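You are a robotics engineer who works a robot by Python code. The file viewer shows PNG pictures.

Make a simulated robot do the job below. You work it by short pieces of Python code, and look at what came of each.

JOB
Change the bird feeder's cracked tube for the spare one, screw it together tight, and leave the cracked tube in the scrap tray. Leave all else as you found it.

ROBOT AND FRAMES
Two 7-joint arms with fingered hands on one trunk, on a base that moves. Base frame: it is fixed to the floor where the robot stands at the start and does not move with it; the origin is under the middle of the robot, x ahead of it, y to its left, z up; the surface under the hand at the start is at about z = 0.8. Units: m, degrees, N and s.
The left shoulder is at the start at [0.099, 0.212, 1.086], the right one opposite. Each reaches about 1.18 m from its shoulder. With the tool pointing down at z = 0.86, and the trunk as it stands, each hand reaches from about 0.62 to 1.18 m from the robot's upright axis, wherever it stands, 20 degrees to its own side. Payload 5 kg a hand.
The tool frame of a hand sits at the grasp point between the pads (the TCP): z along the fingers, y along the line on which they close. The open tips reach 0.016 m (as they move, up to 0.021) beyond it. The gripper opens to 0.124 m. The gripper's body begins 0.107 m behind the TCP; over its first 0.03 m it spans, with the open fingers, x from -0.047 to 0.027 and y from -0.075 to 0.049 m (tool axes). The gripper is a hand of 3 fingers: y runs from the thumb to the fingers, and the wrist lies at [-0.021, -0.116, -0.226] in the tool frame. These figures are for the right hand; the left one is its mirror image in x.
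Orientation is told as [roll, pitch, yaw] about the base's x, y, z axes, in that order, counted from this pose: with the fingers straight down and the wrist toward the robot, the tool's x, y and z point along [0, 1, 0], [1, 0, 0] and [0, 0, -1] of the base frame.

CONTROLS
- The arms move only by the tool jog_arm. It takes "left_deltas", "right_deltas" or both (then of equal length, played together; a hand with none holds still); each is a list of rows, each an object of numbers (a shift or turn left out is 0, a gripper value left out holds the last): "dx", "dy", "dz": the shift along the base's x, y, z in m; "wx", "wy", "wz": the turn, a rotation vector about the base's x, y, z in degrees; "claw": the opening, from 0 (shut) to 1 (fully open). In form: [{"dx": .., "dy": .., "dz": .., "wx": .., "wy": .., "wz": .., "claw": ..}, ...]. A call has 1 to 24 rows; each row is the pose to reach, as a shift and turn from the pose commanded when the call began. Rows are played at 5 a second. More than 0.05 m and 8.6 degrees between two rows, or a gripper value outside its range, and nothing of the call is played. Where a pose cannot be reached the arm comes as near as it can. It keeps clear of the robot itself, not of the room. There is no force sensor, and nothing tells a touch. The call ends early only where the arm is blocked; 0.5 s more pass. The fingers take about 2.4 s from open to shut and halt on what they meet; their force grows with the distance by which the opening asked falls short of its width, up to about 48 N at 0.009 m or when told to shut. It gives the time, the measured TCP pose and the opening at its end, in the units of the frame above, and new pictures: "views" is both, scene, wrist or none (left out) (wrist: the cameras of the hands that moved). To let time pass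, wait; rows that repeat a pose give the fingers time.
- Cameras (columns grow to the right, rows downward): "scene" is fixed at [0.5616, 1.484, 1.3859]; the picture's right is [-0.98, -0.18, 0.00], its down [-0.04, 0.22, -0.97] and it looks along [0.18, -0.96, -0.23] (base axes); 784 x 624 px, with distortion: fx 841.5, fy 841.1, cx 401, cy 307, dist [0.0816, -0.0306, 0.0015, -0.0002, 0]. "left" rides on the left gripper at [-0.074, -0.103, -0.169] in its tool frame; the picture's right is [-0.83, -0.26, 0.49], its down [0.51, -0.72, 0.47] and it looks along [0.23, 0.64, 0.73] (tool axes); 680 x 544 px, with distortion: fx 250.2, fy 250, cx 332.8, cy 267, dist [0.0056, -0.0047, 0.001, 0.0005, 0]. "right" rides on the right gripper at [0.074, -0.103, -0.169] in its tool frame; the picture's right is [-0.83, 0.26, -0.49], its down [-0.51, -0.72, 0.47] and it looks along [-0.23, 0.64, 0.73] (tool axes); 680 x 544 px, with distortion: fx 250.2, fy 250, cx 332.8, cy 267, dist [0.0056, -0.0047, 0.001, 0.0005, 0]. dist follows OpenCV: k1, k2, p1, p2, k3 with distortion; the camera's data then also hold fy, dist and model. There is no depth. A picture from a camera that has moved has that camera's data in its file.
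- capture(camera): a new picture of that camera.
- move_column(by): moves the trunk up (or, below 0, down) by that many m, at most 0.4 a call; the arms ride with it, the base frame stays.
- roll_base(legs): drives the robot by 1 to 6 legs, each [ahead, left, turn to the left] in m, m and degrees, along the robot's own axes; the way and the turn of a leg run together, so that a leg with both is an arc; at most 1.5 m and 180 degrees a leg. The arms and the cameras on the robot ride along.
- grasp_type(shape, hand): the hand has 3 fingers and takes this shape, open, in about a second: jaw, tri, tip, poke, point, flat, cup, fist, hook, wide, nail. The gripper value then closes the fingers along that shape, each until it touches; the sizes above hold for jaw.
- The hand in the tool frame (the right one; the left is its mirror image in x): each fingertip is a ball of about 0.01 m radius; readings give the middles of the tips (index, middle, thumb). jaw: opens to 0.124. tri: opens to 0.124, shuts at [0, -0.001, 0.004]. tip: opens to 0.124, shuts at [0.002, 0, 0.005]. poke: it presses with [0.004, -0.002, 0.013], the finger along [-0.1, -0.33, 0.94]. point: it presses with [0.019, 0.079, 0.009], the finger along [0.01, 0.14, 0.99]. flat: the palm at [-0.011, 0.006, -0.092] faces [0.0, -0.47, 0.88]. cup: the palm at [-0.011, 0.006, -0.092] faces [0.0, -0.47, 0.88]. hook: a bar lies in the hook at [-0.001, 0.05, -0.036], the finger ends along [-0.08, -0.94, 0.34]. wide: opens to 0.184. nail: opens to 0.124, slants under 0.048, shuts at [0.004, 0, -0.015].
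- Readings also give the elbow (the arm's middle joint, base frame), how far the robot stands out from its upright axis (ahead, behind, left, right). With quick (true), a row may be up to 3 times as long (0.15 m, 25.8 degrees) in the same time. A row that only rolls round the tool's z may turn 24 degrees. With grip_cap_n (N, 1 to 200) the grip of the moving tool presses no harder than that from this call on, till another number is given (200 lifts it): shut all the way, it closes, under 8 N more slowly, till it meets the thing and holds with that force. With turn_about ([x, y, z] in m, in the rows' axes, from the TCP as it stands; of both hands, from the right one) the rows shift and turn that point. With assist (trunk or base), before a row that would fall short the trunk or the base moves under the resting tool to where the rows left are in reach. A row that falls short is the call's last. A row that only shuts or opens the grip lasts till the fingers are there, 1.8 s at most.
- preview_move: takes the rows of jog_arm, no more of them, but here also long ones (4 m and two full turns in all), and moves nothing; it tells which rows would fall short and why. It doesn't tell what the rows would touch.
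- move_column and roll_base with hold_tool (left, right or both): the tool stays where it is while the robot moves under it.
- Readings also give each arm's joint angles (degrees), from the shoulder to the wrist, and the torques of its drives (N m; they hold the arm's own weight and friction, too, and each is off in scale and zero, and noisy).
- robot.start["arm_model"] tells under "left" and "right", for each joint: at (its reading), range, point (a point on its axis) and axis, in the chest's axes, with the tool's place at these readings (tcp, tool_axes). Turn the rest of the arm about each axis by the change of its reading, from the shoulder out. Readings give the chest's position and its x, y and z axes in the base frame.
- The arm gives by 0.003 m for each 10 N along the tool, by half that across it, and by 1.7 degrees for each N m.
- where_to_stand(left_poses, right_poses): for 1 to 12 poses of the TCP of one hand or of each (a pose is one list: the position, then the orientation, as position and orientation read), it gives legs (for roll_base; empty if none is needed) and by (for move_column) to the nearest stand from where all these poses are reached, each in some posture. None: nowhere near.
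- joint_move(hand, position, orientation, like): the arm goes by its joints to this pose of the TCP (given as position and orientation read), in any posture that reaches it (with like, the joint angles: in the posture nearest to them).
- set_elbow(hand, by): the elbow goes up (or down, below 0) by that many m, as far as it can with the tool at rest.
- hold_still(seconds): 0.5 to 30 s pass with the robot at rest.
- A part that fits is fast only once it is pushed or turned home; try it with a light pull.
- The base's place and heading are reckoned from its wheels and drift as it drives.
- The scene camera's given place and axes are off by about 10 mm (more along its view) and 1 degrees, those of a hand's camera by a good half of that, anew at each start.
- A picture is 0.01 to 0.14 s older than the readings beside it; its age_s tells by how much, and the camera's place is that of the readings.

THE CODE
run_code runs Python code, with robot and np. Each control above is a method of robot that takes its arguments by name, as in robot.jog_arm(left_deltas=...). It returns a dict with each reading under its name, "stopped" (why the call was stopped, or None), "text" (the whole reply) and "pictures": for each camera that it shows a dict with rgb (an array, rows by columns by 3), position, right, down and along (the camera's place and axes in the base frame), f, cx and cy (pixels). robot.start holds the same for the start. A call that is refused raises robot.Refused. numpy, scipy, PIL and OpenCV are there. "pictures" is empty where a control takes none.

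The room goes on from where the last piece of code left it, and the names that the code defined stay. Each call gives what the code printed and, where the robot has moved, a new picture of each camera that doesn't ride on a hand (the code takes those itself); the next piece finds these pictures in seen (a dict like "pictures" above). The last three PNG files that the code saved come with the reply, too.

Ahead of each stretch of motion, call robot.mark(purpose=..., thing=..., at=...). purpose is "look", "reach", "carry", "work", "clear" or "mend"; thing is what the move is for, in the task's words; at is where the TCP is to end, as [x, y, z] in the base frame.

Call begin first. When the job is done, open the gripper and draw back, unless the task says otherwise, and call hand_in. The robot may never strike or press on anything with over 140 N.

Request:
begin()

```text
The code runs in /workdir/runs/start0.
time_s: 0.0
left_position: [0.6418, 0.2978, 1.1866]
left_orientation: [-0.1, 0.0, 0.0]
left_grip_width: 0.1236
left_shape: jaw
left_fingertips: [[-0.0092, 0.0712, 0.0045], [0.0159, 0.0715, 0.0048], [0.0001, -0.0723, 0.0017]]
left_joint angles: [120.4, 54.9, -35.2, 116.5, 75.6, -115.2, 46.9]
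left_joint torques: [31.55, 2.32, 10.66, -2.88, -0.48, 0.59, -0.11]
left_elbow: [0.3919, 0.5925, 1.0859]
right_position: [0.6252, -0.3, 1.1315]
right_orientation: [-0.1, -0.1, -0.1]
right_grip_width: 0.1236
right_shape: jaw
right_fingertips: [[0.0083, 0.071, 0.0037], [-0.0158, 0.0703, 0.0047], [0.0012, -0.0719, 0.0018]]
right_joint angles: [111.6, 57.6, -31.0, 122.9, -105.7, 112.9, -131.4]
right_joint torques: [29.06, 6.12, 12.38, -3.0, -0.93, -0.97, -0.01]
right_elbow: [0.3698, -0.6031, 1.047]
trunk travel left (down, up): [-0.275, 0.288]
robot x, y, heading: [-0.0009, 0.0, 0.2]
stands out: [0.736, 0.297, 0.688, 0.702]
chest position: [0.0828, -0.0004, 1.0984]
chest axes: [[0.8074, 0.0, -0.59], [0.0, 1.0, 0.0], [0.59, 0.0, 0.8074]]
at 0 s; pictures: scene
```

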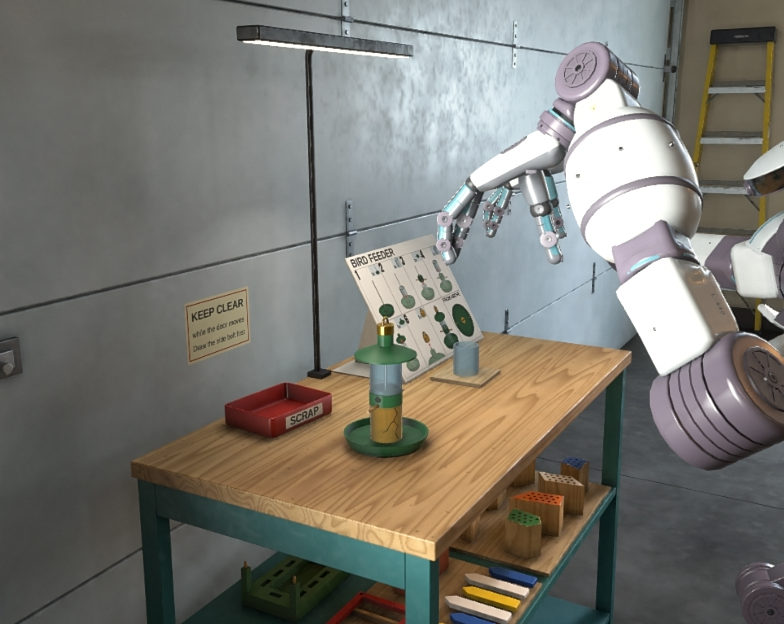

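```python
import numpy as np, cv2
from PIL import Image
print(robot.start.keys())
P={}
for c in ['scene','left','right']:
    r=robot.capture(camera=c)
    p=r['pictures'][c]
    P[c]=p
    print(c,{k:v for k,v in p.items() if k!='rgb'})
im=Image.fromarray(P['scene']['rgb']).crop((320,220,520,470)).resize((1000,1250),Image.LANCZOS); im.save('a.png')
Image.fromarray(P['left']['rgb']).resize((1360,1088),Image.LANCZOS).save('l.png')
Image.fromarray(P['right']['rgb']).resize((1360,1088),Image.LANCZOS).save('r.png')
print(robot.start['arm_model'])
```

```text
dict_keys(['stopped', 'text', 'time_s', 'left_position', 'left_orientation', 'left_grip_width', 'left_shape', 'left_fingertips', 'left_joint angles', 'left_joint torques', 'left_elbow', 'right_position', 'right_orientation', 'right_grip_width', 'right_shape', 'right_fingertips', 'right_joint angles', 'right_joint torques', 'right_elbow', 'trunk travel left (down, up)', 'robot x, y, heading', 'stands out', 'chest position', 'chest axes', 'pictures', 'arm_model'])
scene {'position': array([0.5616, 1.484 , 1.3859]), 'right': array([-0.9832, -0.1826,  0.    ]), 'down': array([-0.0411,  0.2212, -0.9744]), 'along': array([ 0.1779, -0.958 , -0.225 ]), 'f': 841.5, 'cx': 401.0, 'cy': 307.0, 'fy': 841.1, 'dist': array([ 0.0816, -0.0306,  0.0015, -0.0002,  0.    ]), 'model': 'radial', 'age_s': 0.085}
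left {'position': array([0.5381, 0.2255, 1.3539]), 'right': array([-0.2642, -0.8294, -0.4922]), 'down': array([-0.7212,  0.5086, -0.4702]), 'along': array([ 0.6403,  0.2308, -0.7326]), 'f': 250.2, 'cx': 332.8, 'cy': 267.0, 'fy': 250.0, 'dist': array([ 0.0056, -0.0047,  0.001 ,  0.0005,  0.    ]), 'model': 'radial', 'age_s': 0.09}
right {'position': array([ 0.523 , -0.2258,  1.3001]), 'right': array([ 0.2614, -0.829 ,  0.4942]), 'down': array([-0.7219, -0.5078, -0.47  ]), 'along': array([ 0.6407, -0.2339, -0.7312]), 'f': 250.2, 'cx': 332.8, 'cy': 267.0, 'fy': 250.0, 'dist': array([ 0.0056, -0.0047,  0.001 ,  0.0005,  0.    ]), 'model': 'radial', 'age_s': 0.065}
{'left': {'at': [120.4, 54.88, -35.16, 116.46, 75.64, -115.17, 46.94], 'range': [[-66.0, 170.0], [-23.0, 147.0], [-147.0, 147.0], [2.0, 144.0], [-164.0, 164.0], [-115.0, 115.0], [-172.0, 172.0]], 'point': [[0.02, 0.1279, 0.0], [0.02, 0.2117, 0.0], [0.0912, 0.3291, 0.0418], [0.2571, 0.5912, 0.1731], [0.2407, 0.5187, 0.2986], [0.1723, 0.3202, 0.5133], [0.225, 0.3202, 0.4974]], 'axis': [[0.0, -1.0, 0.0], [-0.506, 0.0, 0.8625], [-0.4962, -0.818, -0.2911], [0.8682, -0.4703, -0.1583], [0.2277, 0.661, -0.715], [-0.2117, -0.6831, -0.699], [-0.9571, 0.0, 0.2899]], 'slides': [False, False, False, False, False, False, False], 'tcp': [0.3989, 0.2989, 0.3995], 'tool_axes': [[-0.0002, 1.0, -0.0004], [0.8075, 0.0004, 0.5899], [0.5899, -0.0002, -0.8075]]}, 'right': {'at': [111.59, 57.59, -31.03, 122.93, -105.67, 112.89, -131.43], 'range': [[-66.0, 170.0], [-23.0, 147.0], [-147.0, 147.0], [2.0, 144.0], [-164.0, 164.0], [-115.0, 115.0], [-172.0, 172.0]], 'point': [[0.02, -0.128, 0.0], [0.02, -0.2117, 0.0], [0.0915, -0.3329, 0.0283], [0.2616, -0.6057, 0.1287], [0.2507, -0.5281, 0.2517], [0.1918, -0.3207, 0.4607], [0.2445, -0.3207, 0.4448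]], 'axis': [[0.0, -1.0, 0.0], [0.368, 0.0, -0.9298], [0.4983, -0.8443, 0.1972], [-0.8624, -0.4592, 0.213], [-0.196, 0.6908, 0.696], [-0.2164, 0.6618, -0.7178], [0.9573, -0.0004, -0.289]], 'slides': [False, False, False, False, False, False, False], 'tcp': [0.4185, -0.2995, 0.3471], 'tool_axes': [[0.0004, 1.0, -0.0001], [0.807, -0.0003, 0.5906], [0.5906, -0.0003, -0.807]]}}
at 0 s; pictures: a.png, l.png, r.png
```

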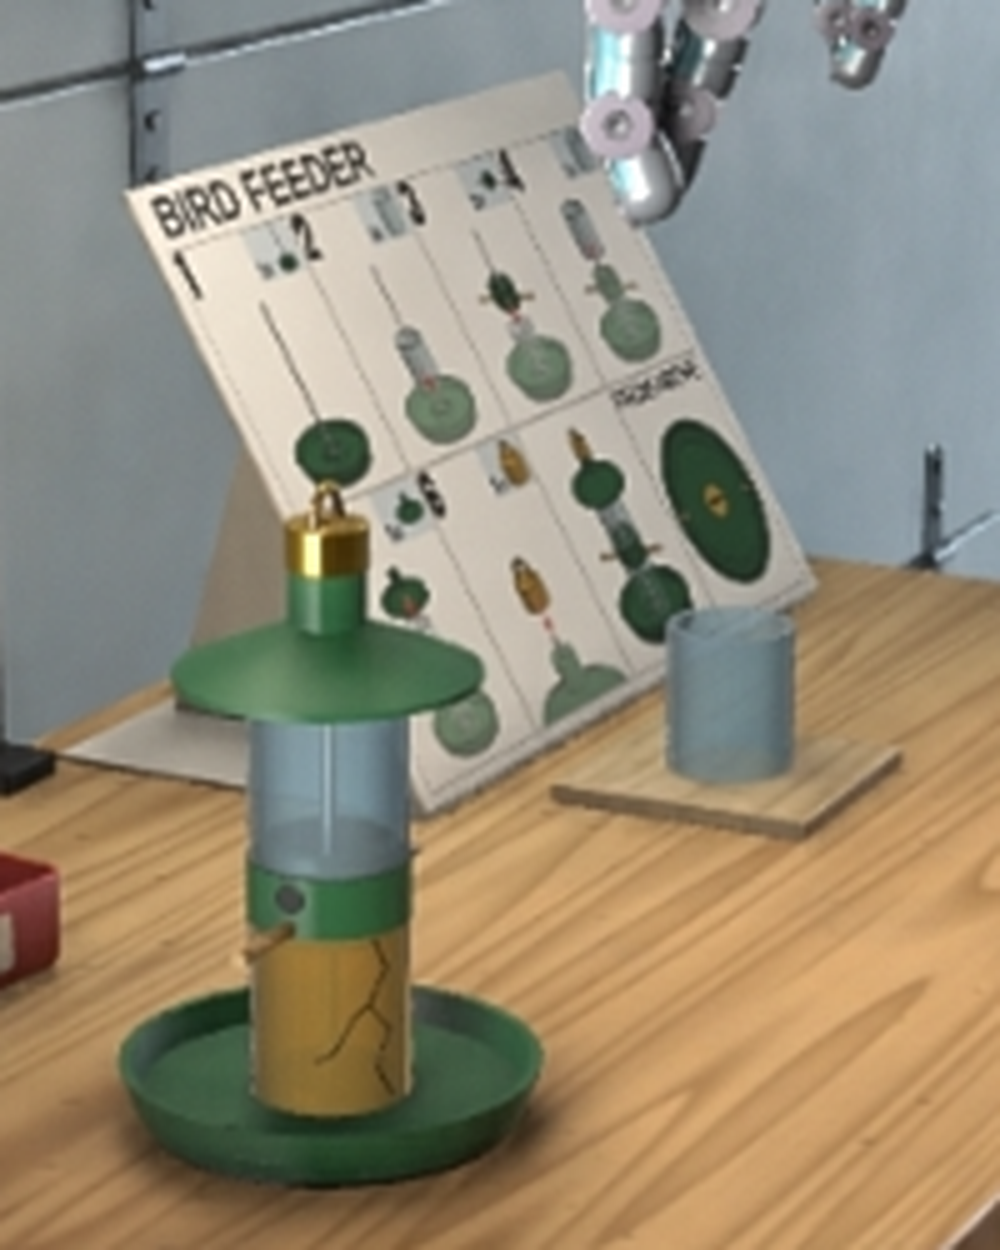

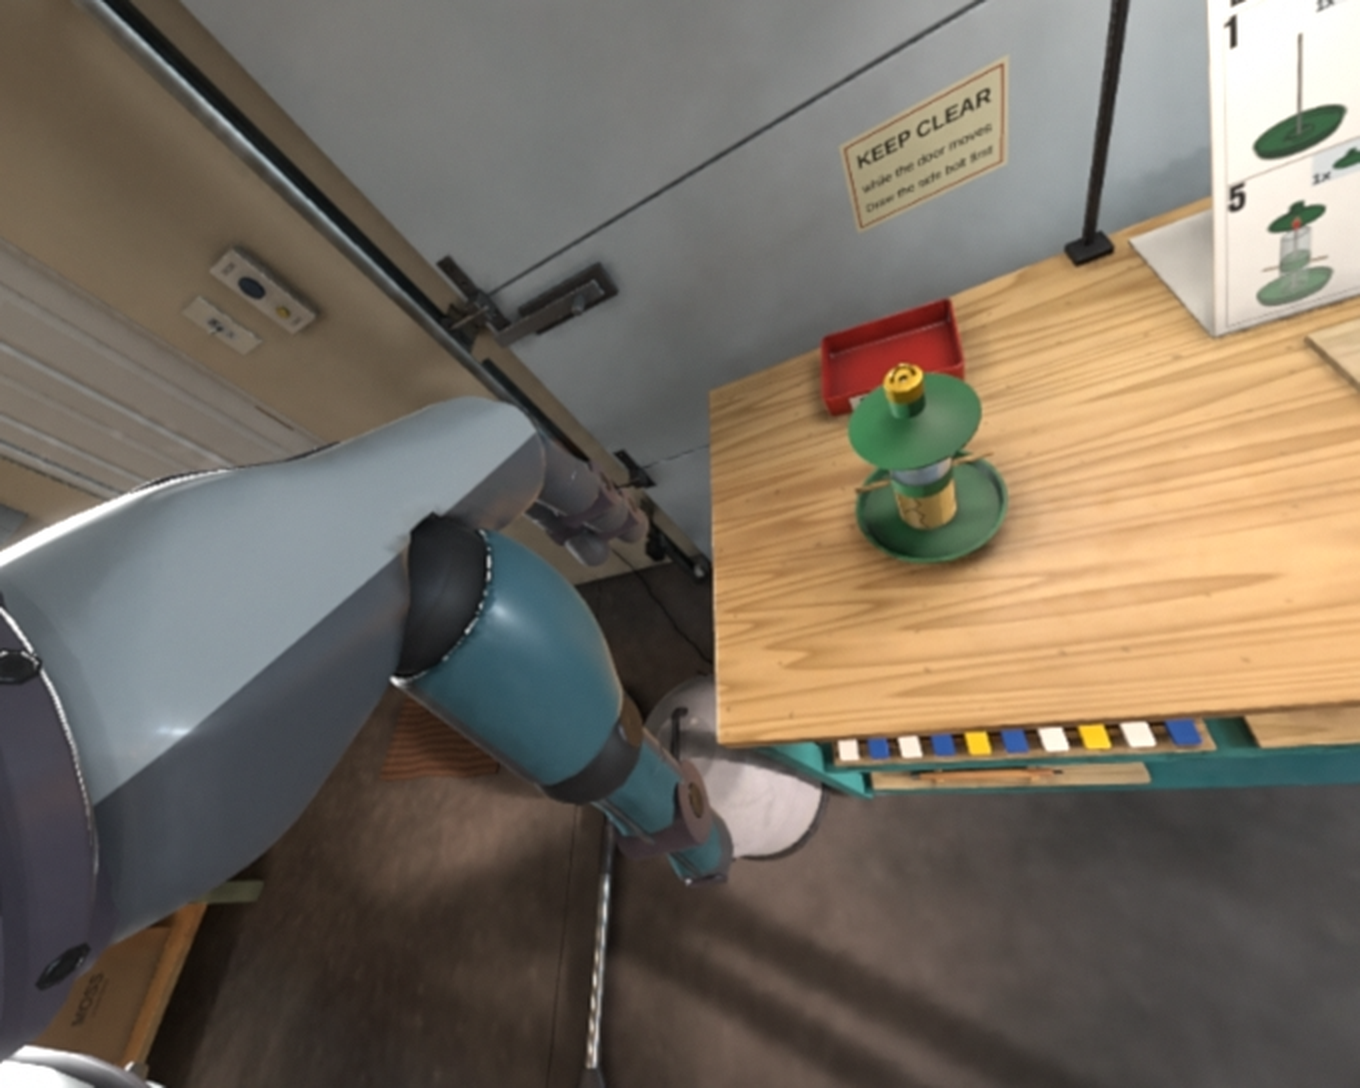

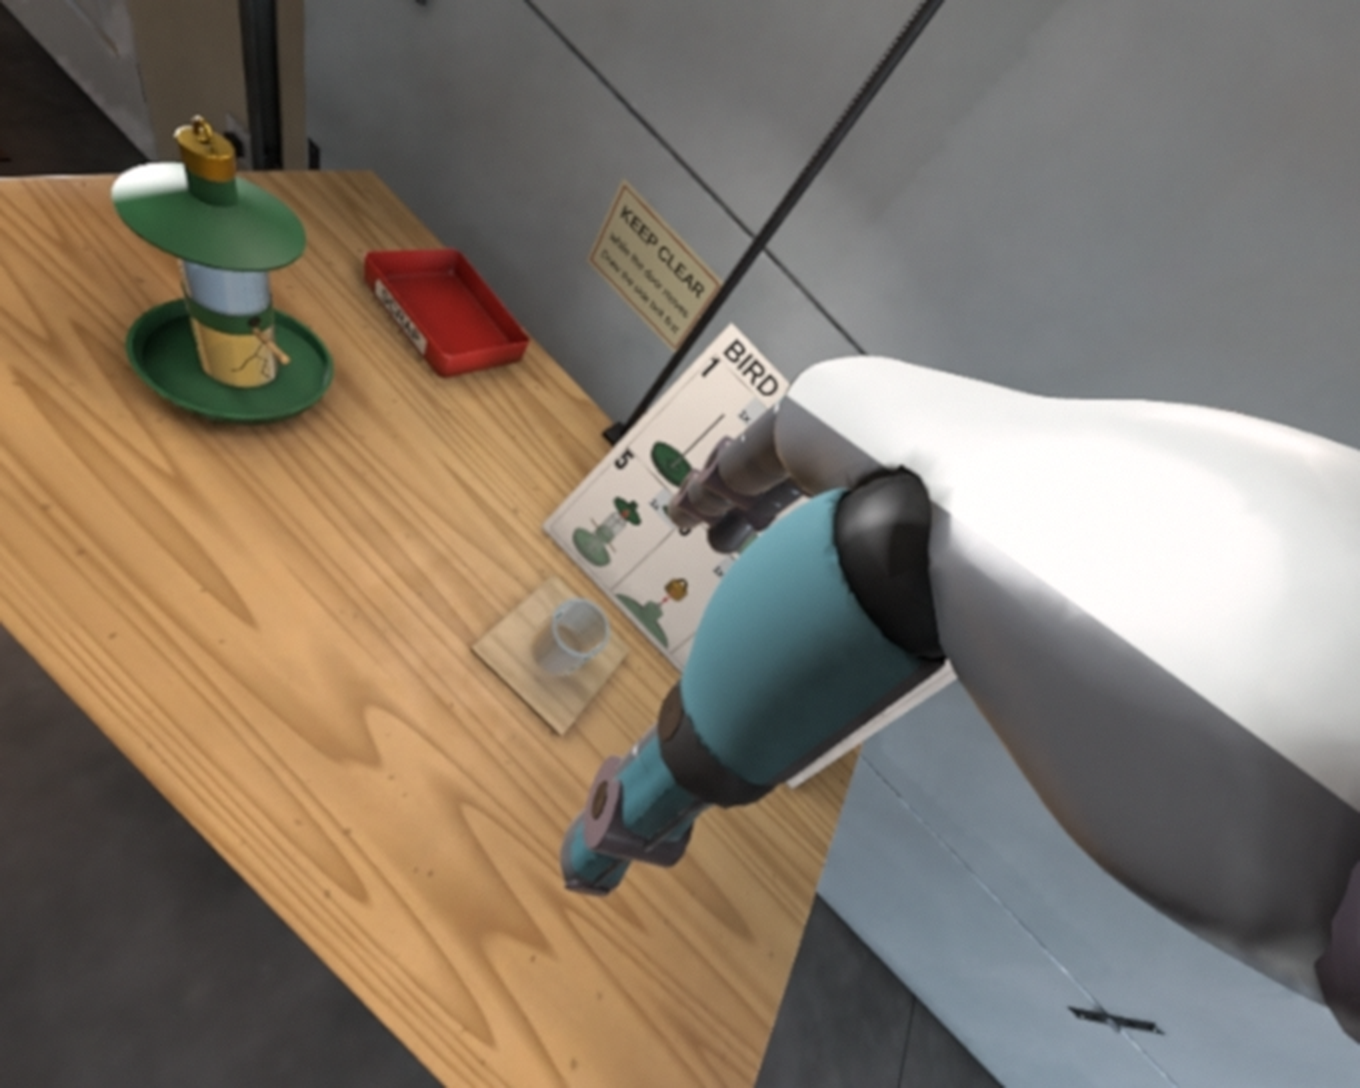

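```python
def grab(c,n=6):
    acc=None
    for i in range(n):
        p=robot.capture(camera=c)['pictures'][c]
        a=p['rgb'].astype(np.float32)
        acc=a if acc is None else acc+a
    p=dict(p); p['rgb']=np.clip(acc/n+0.5,0,255).astype(np.uint8)
    return p
def Kof(p): return np.array([[p['f'],0,p['cx']],[0,p.get('fy',p['f']),p['cy']],[0,0,1.]])
def Rof(p):
    R=np.array([p['right'],p['down'],p['along']],float)
    U,S,Vt=np.linalg.svd(R); return U@Vt
def ray(p,uv):
    x=cv2.undistortPoints(np.array([[uv]],float),Kof(p),np.array(p['dist'],float))[0,0]
    d=Rof(p).T@np.array([x[0],x[1],1.]); return np.array(p['position'],float),d/np.linalg.norm(d)
def proj(p,X):
    X=np.atleast_2d(np.array(X,float))
    Xc=(X-np.array(p['position']))@Rof(p).T
    uv,_=cv2.projectPoints(Xc,np.zeros(3),np.zeros(3),Kof(p),np.array(p['dist'],float))
    return uv[:,0,:]
def onz(p,uv,z):
    o,d=ray(p,uv); return o+d*(z-o[2])/d[2]
def tri(obs):
    A=np.zeros((3,3));b=np.zeros(3)
    for p,uv in obs:
        o,d=ray(p,uv); M=np.eye(3)-np.outer(d,d); A+=M;b+=M@o
    X=np.linalg.solve(A,b)
    return X,[np.round(proj(p,X)[0]-uv,1) for p,uv in obs]
from PIL import ImageDraw
def zoom(p,box,s,name,curves=(),grid=10,pts=()):
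    x0,y0,x1,y1=box
    im=Image.fromarray(p['rgb']).crop(box).resize((int((x1-x0)*s),int((y1-y0)*s)),Image.BICUBIC)
    d=ImageDraw.Draw(im)
    T=lambda u,v:((u+0.5-x0)*s,(v+0.5-y0)*s)
    if grid:
        for u in range((x0//grid+1)*grid,x1,grid):
            X=T(u,0)[0]; d.line([(X,0),(X,8)],fill=(255,255,0)); d.text((X+2,8),str(u),fill=(255,255,0))
        for v in range((y0//grid+1)*grid,y1,grid):
            Y=T(0,v)[1]; d.line([(0,Y),(8,Y)],fill=(255,255,0)); d.text((10,Y-5),str(v),fill=(255,255,0))
    for C in curves:
        uv=proj(p,C); d.line([T(*q) for q in uv],fill=(255,0,255),width=1)
    for X in pts:
        q=T(*proj(p,X)[0]); d.ellipse([q[0]-3,q[1]-3,q[0]+3,q[1]+3],outline=(255,0,0))
    if name: im.save(name)
    return im
def circ(c,r,z=None,n=60):
    t=np.linspace(0,2*np.pi,n); z=c[2] if z is None else z
    return np.stack([c[0]+r*np.cos(t),c[1]+r*np.sin(t),np.full(n,z)],1)
P0={c:grab(c) for c in ['scene','left','right']}
zoom(P0['scene'],(335,305,440,465),8,'a.png')
zoom(P0['left'],(415,170,515,290),10,'l.png')
zoom(P0['right'],(45,50,180,220),7,'r.png')
```

```text
at 0 s; pictures: a.png, l.png, r.png
```

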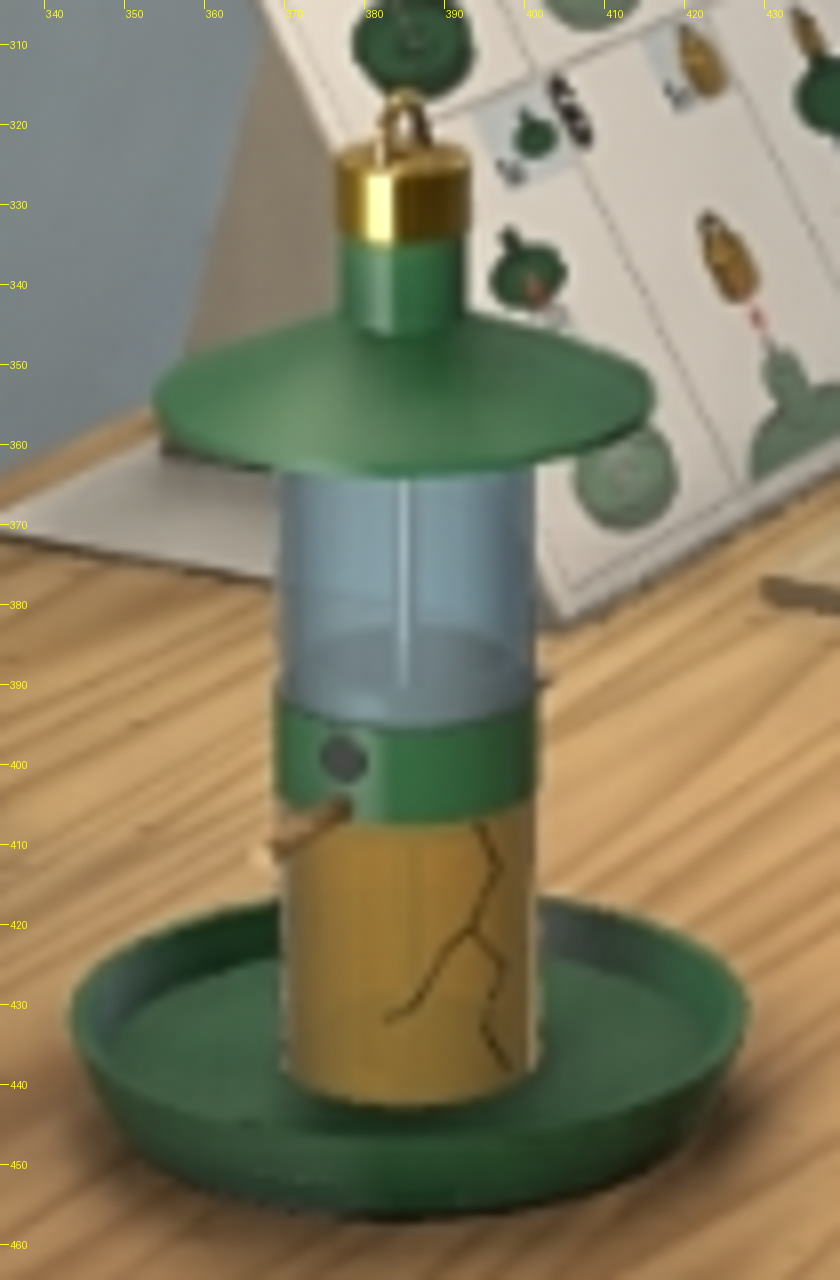

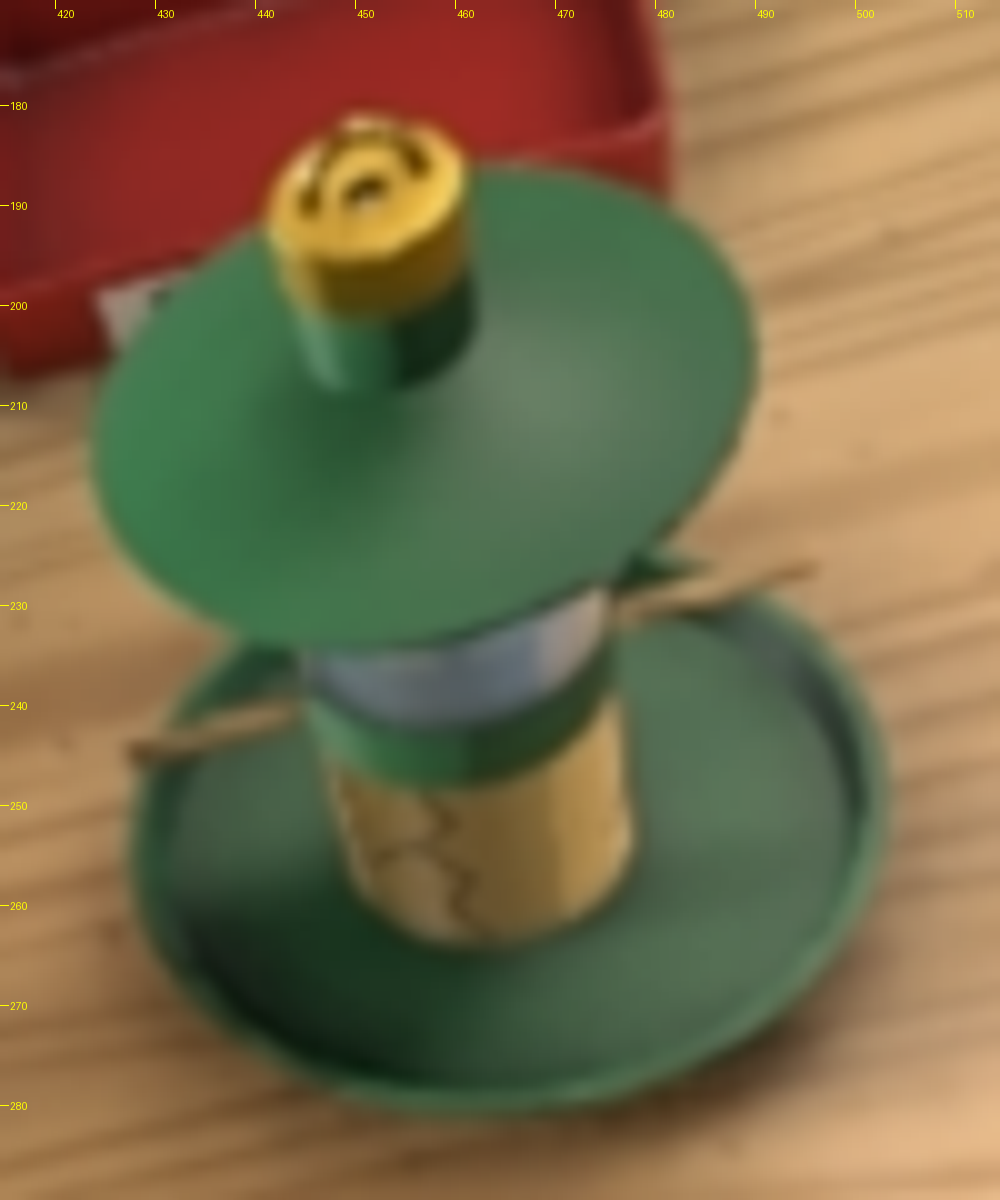

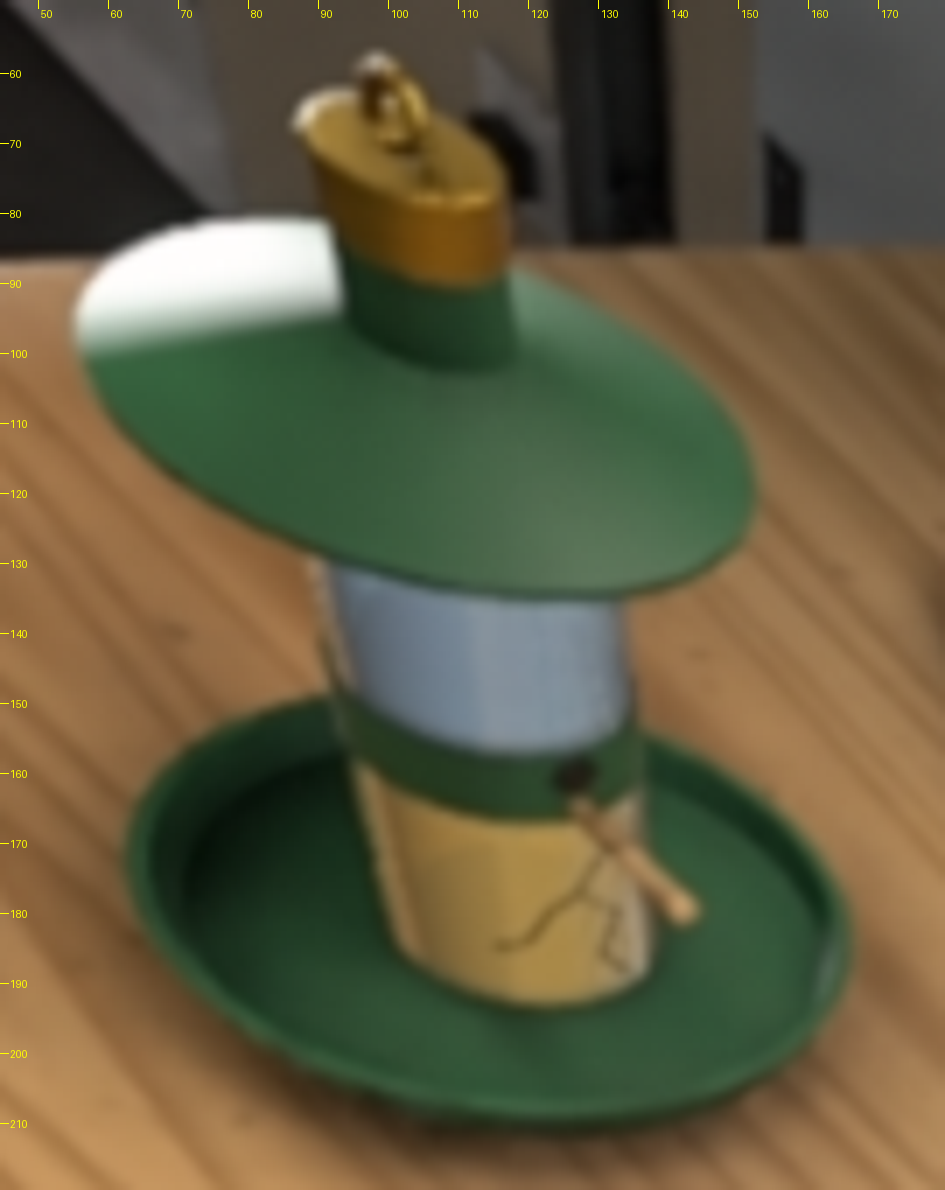

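```python
S,L,R_=P0['scene'],P0['left'],P0['right']
print('nut top',tri([(S,(385,324)),(L,(451.2,188.3)),(R_,(101.5,70.5))]))
print('nut top LR',tri([(L,(451.2,188.3)),(R_,(101.5,70.5))]))
print('roof c',tri([(S,(385,354)),(L,(456.7,210)),(R_,(105,108))]))
print('perch R',tri([(S,(403,390)),(L,(495.5,226.3)),(R_,(142.5,179.5))]))
print('perch L',tri([(S,(367,411)),(L,(427.5,244.5))]))
print('table far-left corner',tri([(S,(131,462)),(L,(355,195.5)),(R_,(186,85))]))
print('table near-left corner',tri([(S,(436,544)),(L,(358.5,371.5))]))
print('table near-right corner',onz(S,(631,351),0.8))
print('table far right', onz(R_,(431,371),0.8))
zoom(S,(420,325,510,395),11,'a.png')
zoom(R_,(225,275,325,375),10,'r.png')
zoom(S,(215,370,345,445),8,'l.png')
```

```text
nut top (array([0.84676982, 0.09165233, 1.02349599]), [array([1. , 2.2]), array([-0.7, -4.1]), array([-2.5,  0.4])])
nut top LR (array([0.84768868, 0.09237492, 1.01985455]), [array([-1.1, -2.5]), array([-2. ,  2.6])])
roof c (array([0.84487692, 0.09226378, 0.96930301]), [array([2.1, 2.2]), array([-1.4, -3.5]), array([-1.1,  0.2])])
perch R (array([0.82698558, 0.03133749, 0.88373975]), [array([0.3, 2.2]), array([ 0.9, -3.7]), array([-3.1, -0.2])])
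perch L (array([0.86430488, 0.15670675, 0.88766913]), [array([1.6, 1.2]), array([-0.8, -1.4])])
table far-left corner (array([1.26268963, 0.23343415, 0.79842839]), [array([0.4, 1.2]), array([-0.6, -2.2]), array([-1.5,  1.2])])
table near-left corner (array([0.71105696, 0.42624498, 0.80432233]), [array([-1.6, -0.6]), array([0.4, 1. ])])
table near-right corner [ 0.3673844  -0.63414677  0.8       ]
table far right [ 0.82581789 -0.75059094  0.8       ]
at 0 s; pictures: a.png, r.png, l.png
```

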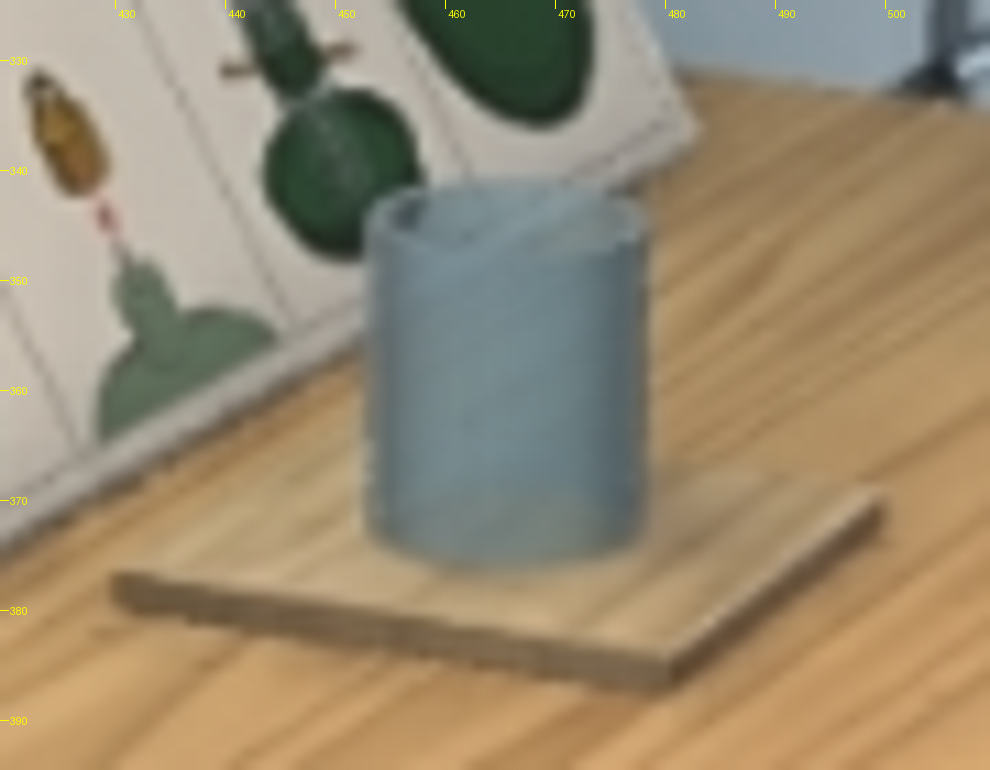

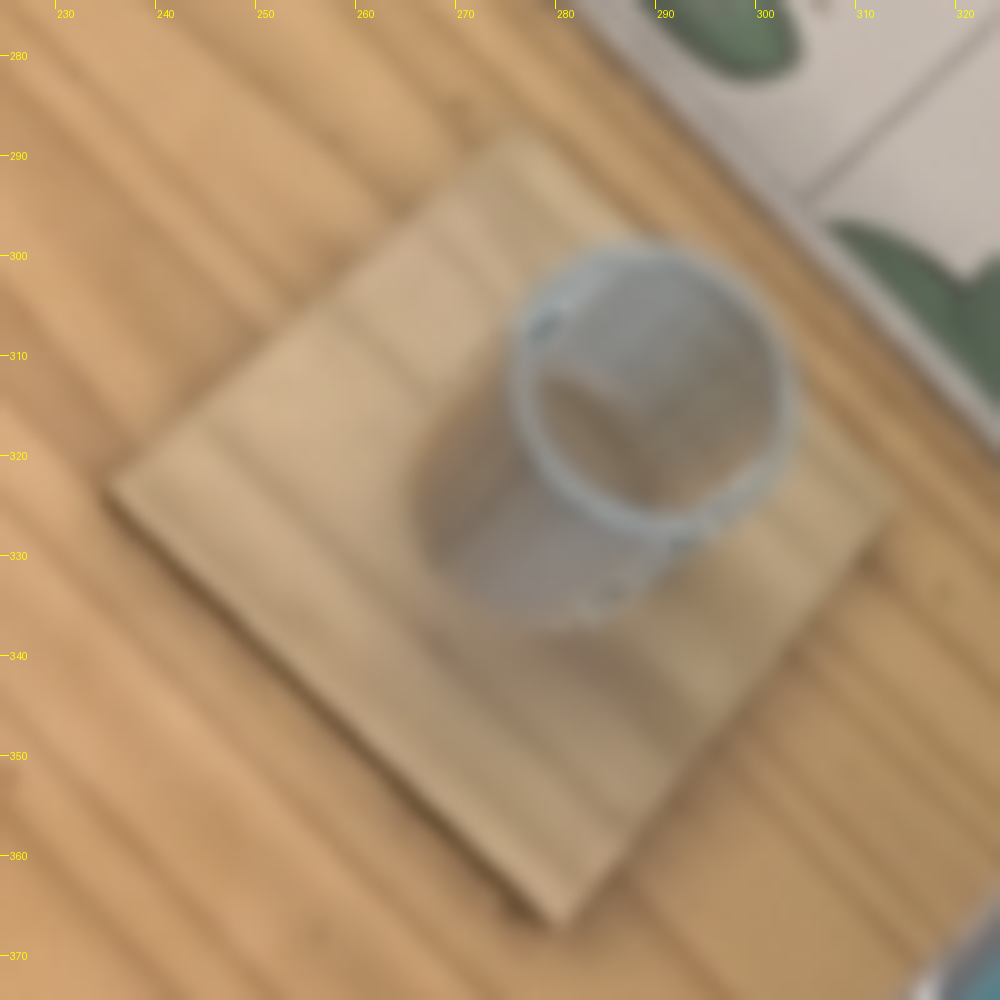

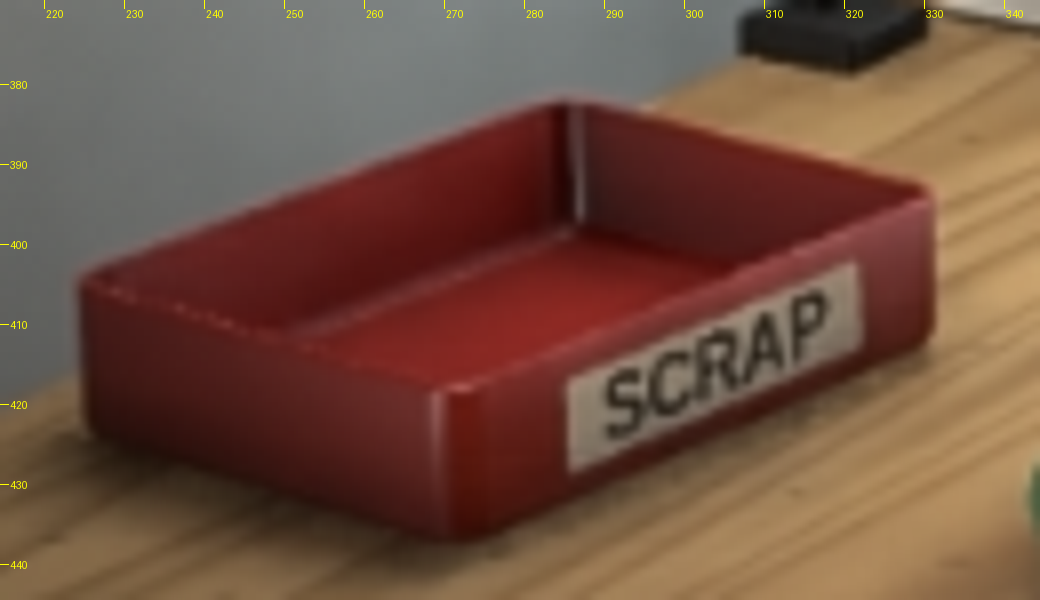

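```python
print('spare top',tri([(S,(465.5,344.3)),(R_,(290,313.7))]))
print('board near-left',tri([(S,(480,384)),(R_,(235.3,323.3))]))
print('board near-right',tri([(S,(499.5,369.5)),(R_,(280.3,367))]))
print('board far-left',tri([(S,(429.5,376.5)),(R_,(276.5,286.5)),(L,(653.5,168.5))]))
print('tray NL',tri([(S,(270.5,418)),(R_,(183,135))]))
for nm,uv in [('NL',(270.5,418)),('FL',(224.5,404.5)),('FR',(286,382)),('NR',(331,393.5))]:
    print(nm,onz(S,uv,0.835))
print('card BL',tri([(S,(404.5,382)),(R_,(272,264)),(L,(607.5,167))]))
print('card TL',tri([(S,(345.5,258)),(R_,(365.5,162))]))
print('card BR',tri([(S,(483,336.5)),(R_,(395,392.5))]))
print('lamp base',tri([(S,(319,372)),(R_,(308,215)),(L,(544,122))]))
S16=grab('scene',20)
src=np.float32([[345.5,258],[432.5,234],[483,336.5],[404.5,382]])
dst=np.float32([[0,0],[1400,0],[1400,1000],[0,1000]])
H=cv2.getPerspectiveTransform(src,dst)
Image.fromarray(cv2.warpPerspective(S16['rgb'],H,(1400,1000),flags=cv2.INTER_CUBIC)).save('a.png')
zoom(L,(595,0,680,175),7,'l.png')
zoom(R_,(265,155,400,345),6,'r.png')
```

```text
spare top (array([ 0.74396619, -0.3131908 ,  0.88190359]), [array([2.6, 1.5]), array([ 1.9, -3.1])])
board near-left (array([ 0.70476801, -0.2378253 ,  0.8178972 ]), [array([2.2, 0.9]), array([ 1.5, -2.4])])
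board near-right (array([ 0.66990478, -0.35042004,  0.81781371]), [array([2.6, 0.9]), array([ 1.6, -3.2])])
board far-left (array([ 0.81771972, -0.26892107,  0.81010244]), [array([2.5, 4.4]), array([-1.8, -1.8]), array([ 3.8, -7. ])])
tray NL (array([1.05495659, 0.09610995, 0.83463341]), [array([3.5, 4. ]), array([ 2.1, -3.5])])
NL [1.06781926 0.07847179 0.835     ]
FL [1.17956707 0.02322171 0.835     ]
FR [ 1.10659956 -0.13080976  0.835     ]
NR [ 0.99441353 -0.07571067  0.835     ]
card BL (array([ 0.86895843, -0.23583044,  0.8052112 ]), [array([1.9, 4.4]), array([-1.5, -2.1]), array([ 3.9, -5.6])])
card TL (array([ 1.01320656, -0.29033516,  1.07021138]), [array([0.9, 2. ]), array([ 1.6, -2.1])])
card BR (array([ 0.72940753, -0.62543541,  0.81762891]), [array([3.1, 1.5]), array([ 1.5, -3.8])])
lamp base (array([ 1.06727999, -0.25640858,  0.81319257]), [array([1.8, 3. ]), array([-0.8, -0.1]), array([ 0. , -4.1])])
at 0 s; pictures: a.png, l.png, r.png
```

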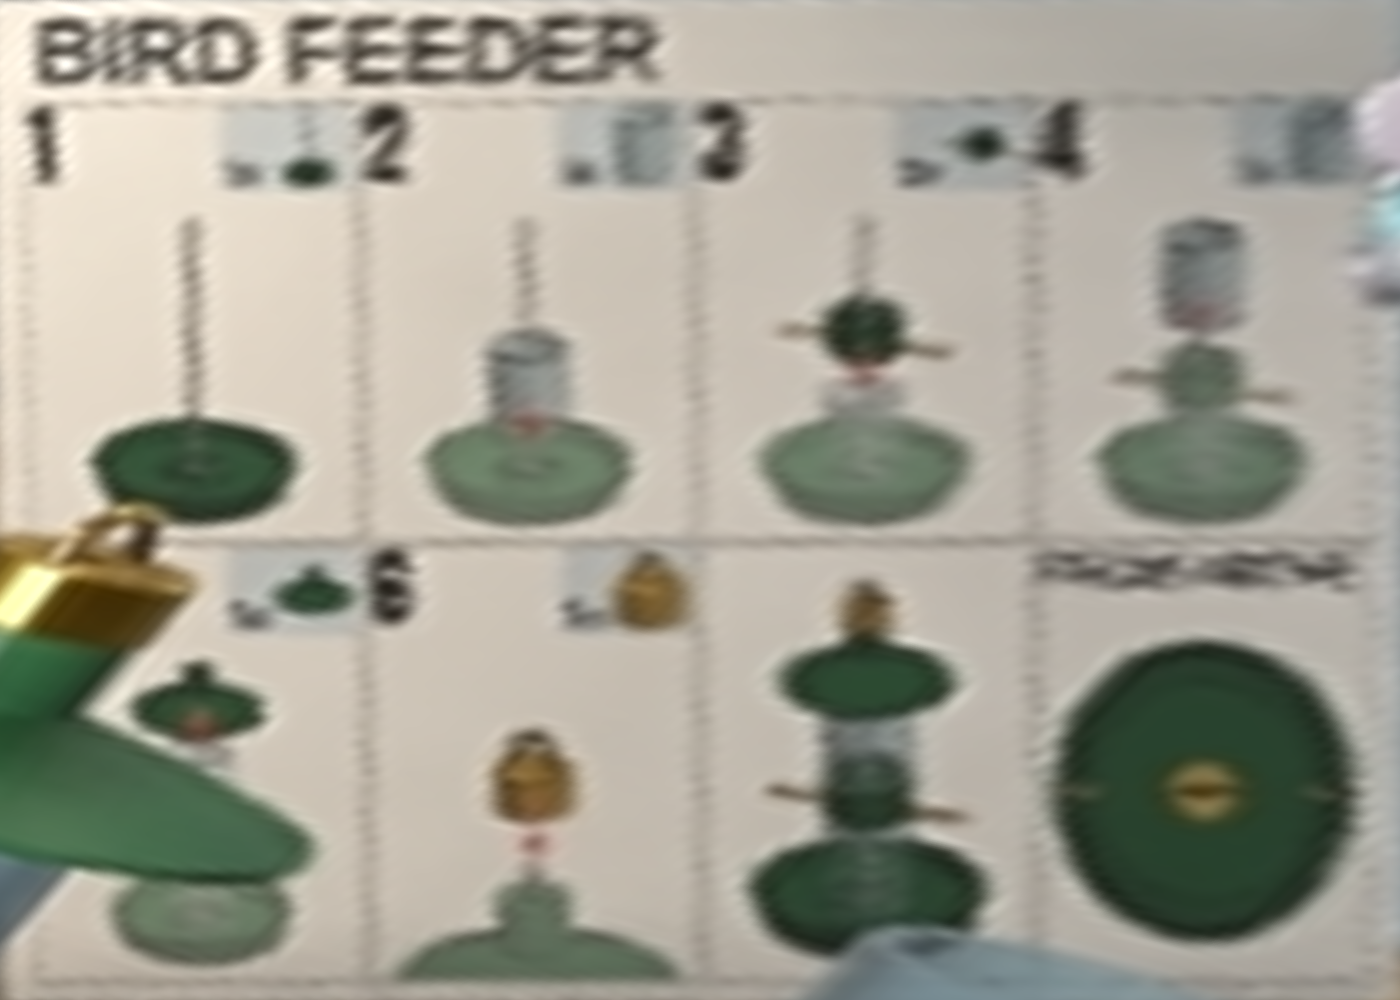

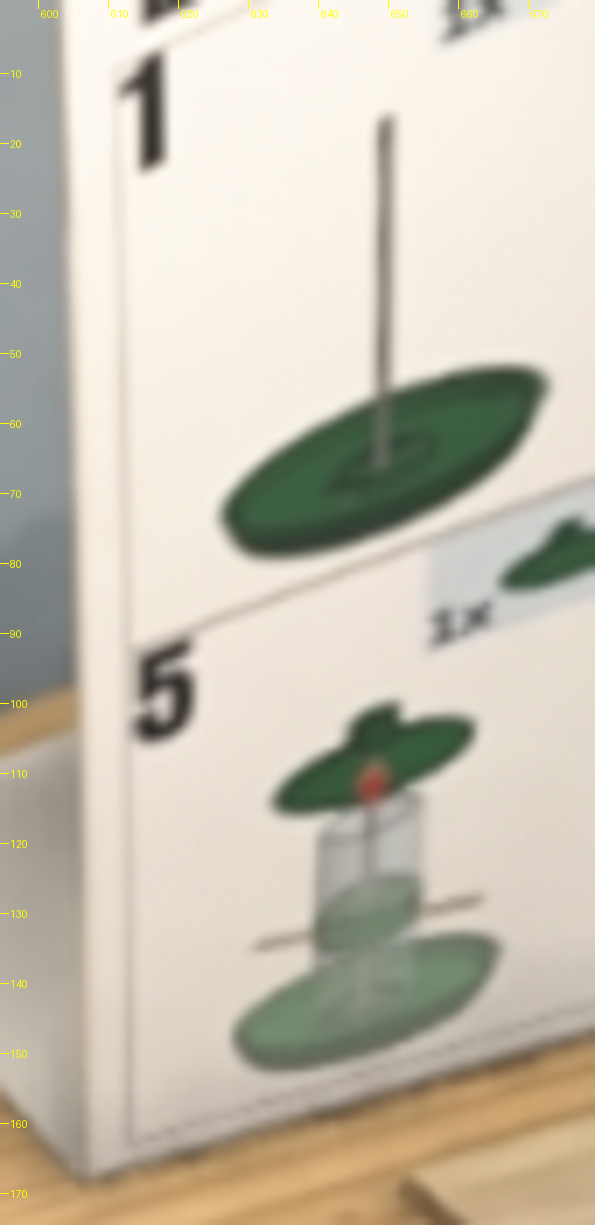

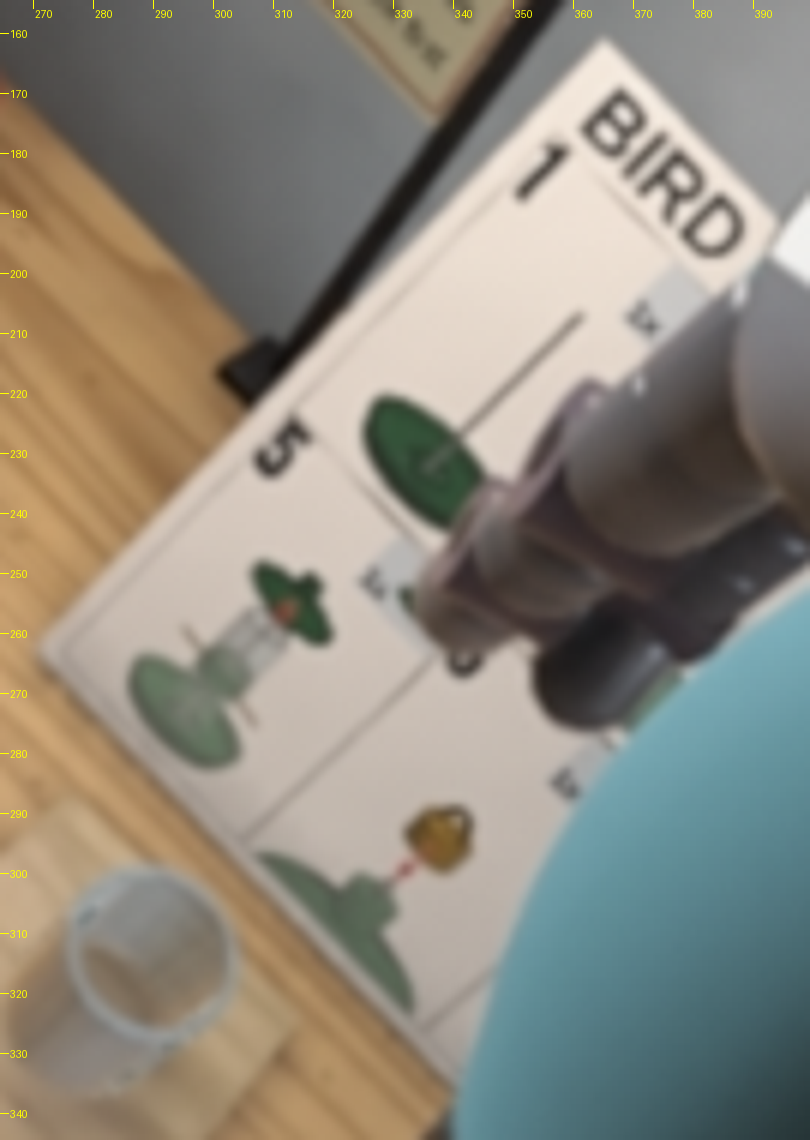

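```python
from scipy.spatial.transform import Rotation as Rot
R0=np.array([[0,1,0],[1,0,0],[0,0,-1.]]).T
def Rtool(o): return Rot.from_euler('xyz',o,degrees=True).as_matrix()@R0
def ori(Rm): return Rot.from_matrix(Rm@R0.T).as_euler('xyz',degrees=True)
st=robot.start
def tips(r,h):
    return np.array(r[h+'_position'])+np.array(r[h+'_fingertips'])@Rtool(r[h+'_orientation']).T
def sph(p,X,r=0.01):
    d=X-np.array(p['position']); d/=np.linalg.norm(d)
    a=np.cross(d,[0.3,0.2,1]); a/=np.linalg.norm(a); b=np.cross(d,a)
    t=np.linspace(0,2*np.pi,40)[:,None]
    return X+r*(np.cos(t)*a+np.sin(t)*b)
TL,TR=tips(st,'left'),tips(st,'right')
zoom(S16,(425,170,580,280),8,'a.png',curves=[sph(S,X) for X in list(TL)+list(TR)])
zoom(L,(250,220,390,450),5,'l.png',curves=[sph(L,X) for X in TL])
zoom(R_,(270,220,410,455),5,'r.png',curves=[sph(R_,X) for X in TR])
for p,T in((S,TL),(S,TR),(L,TL),(R_,TR)): print(proj(p,T))
```

```text
[[448.97349958 257.2079468 ]
 [446.49336546 260.35154128]
 [549.9091557  259.39175096]]
[[491.65831192 237.61589212]
 [492.89075248 236.46876647]
 [560.6530136  238.06613666]]
[[318.94110026 253.84488064]
 [299.22422399 266.45159211]
 [356.01123198 413.21185815]]
[[347.59462792 256.52155203]
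 [365.98256443 269.56717813]
 [308.03764534 415.26783887]]
at 0 s; pictures: a.png, l.png, r.png
```

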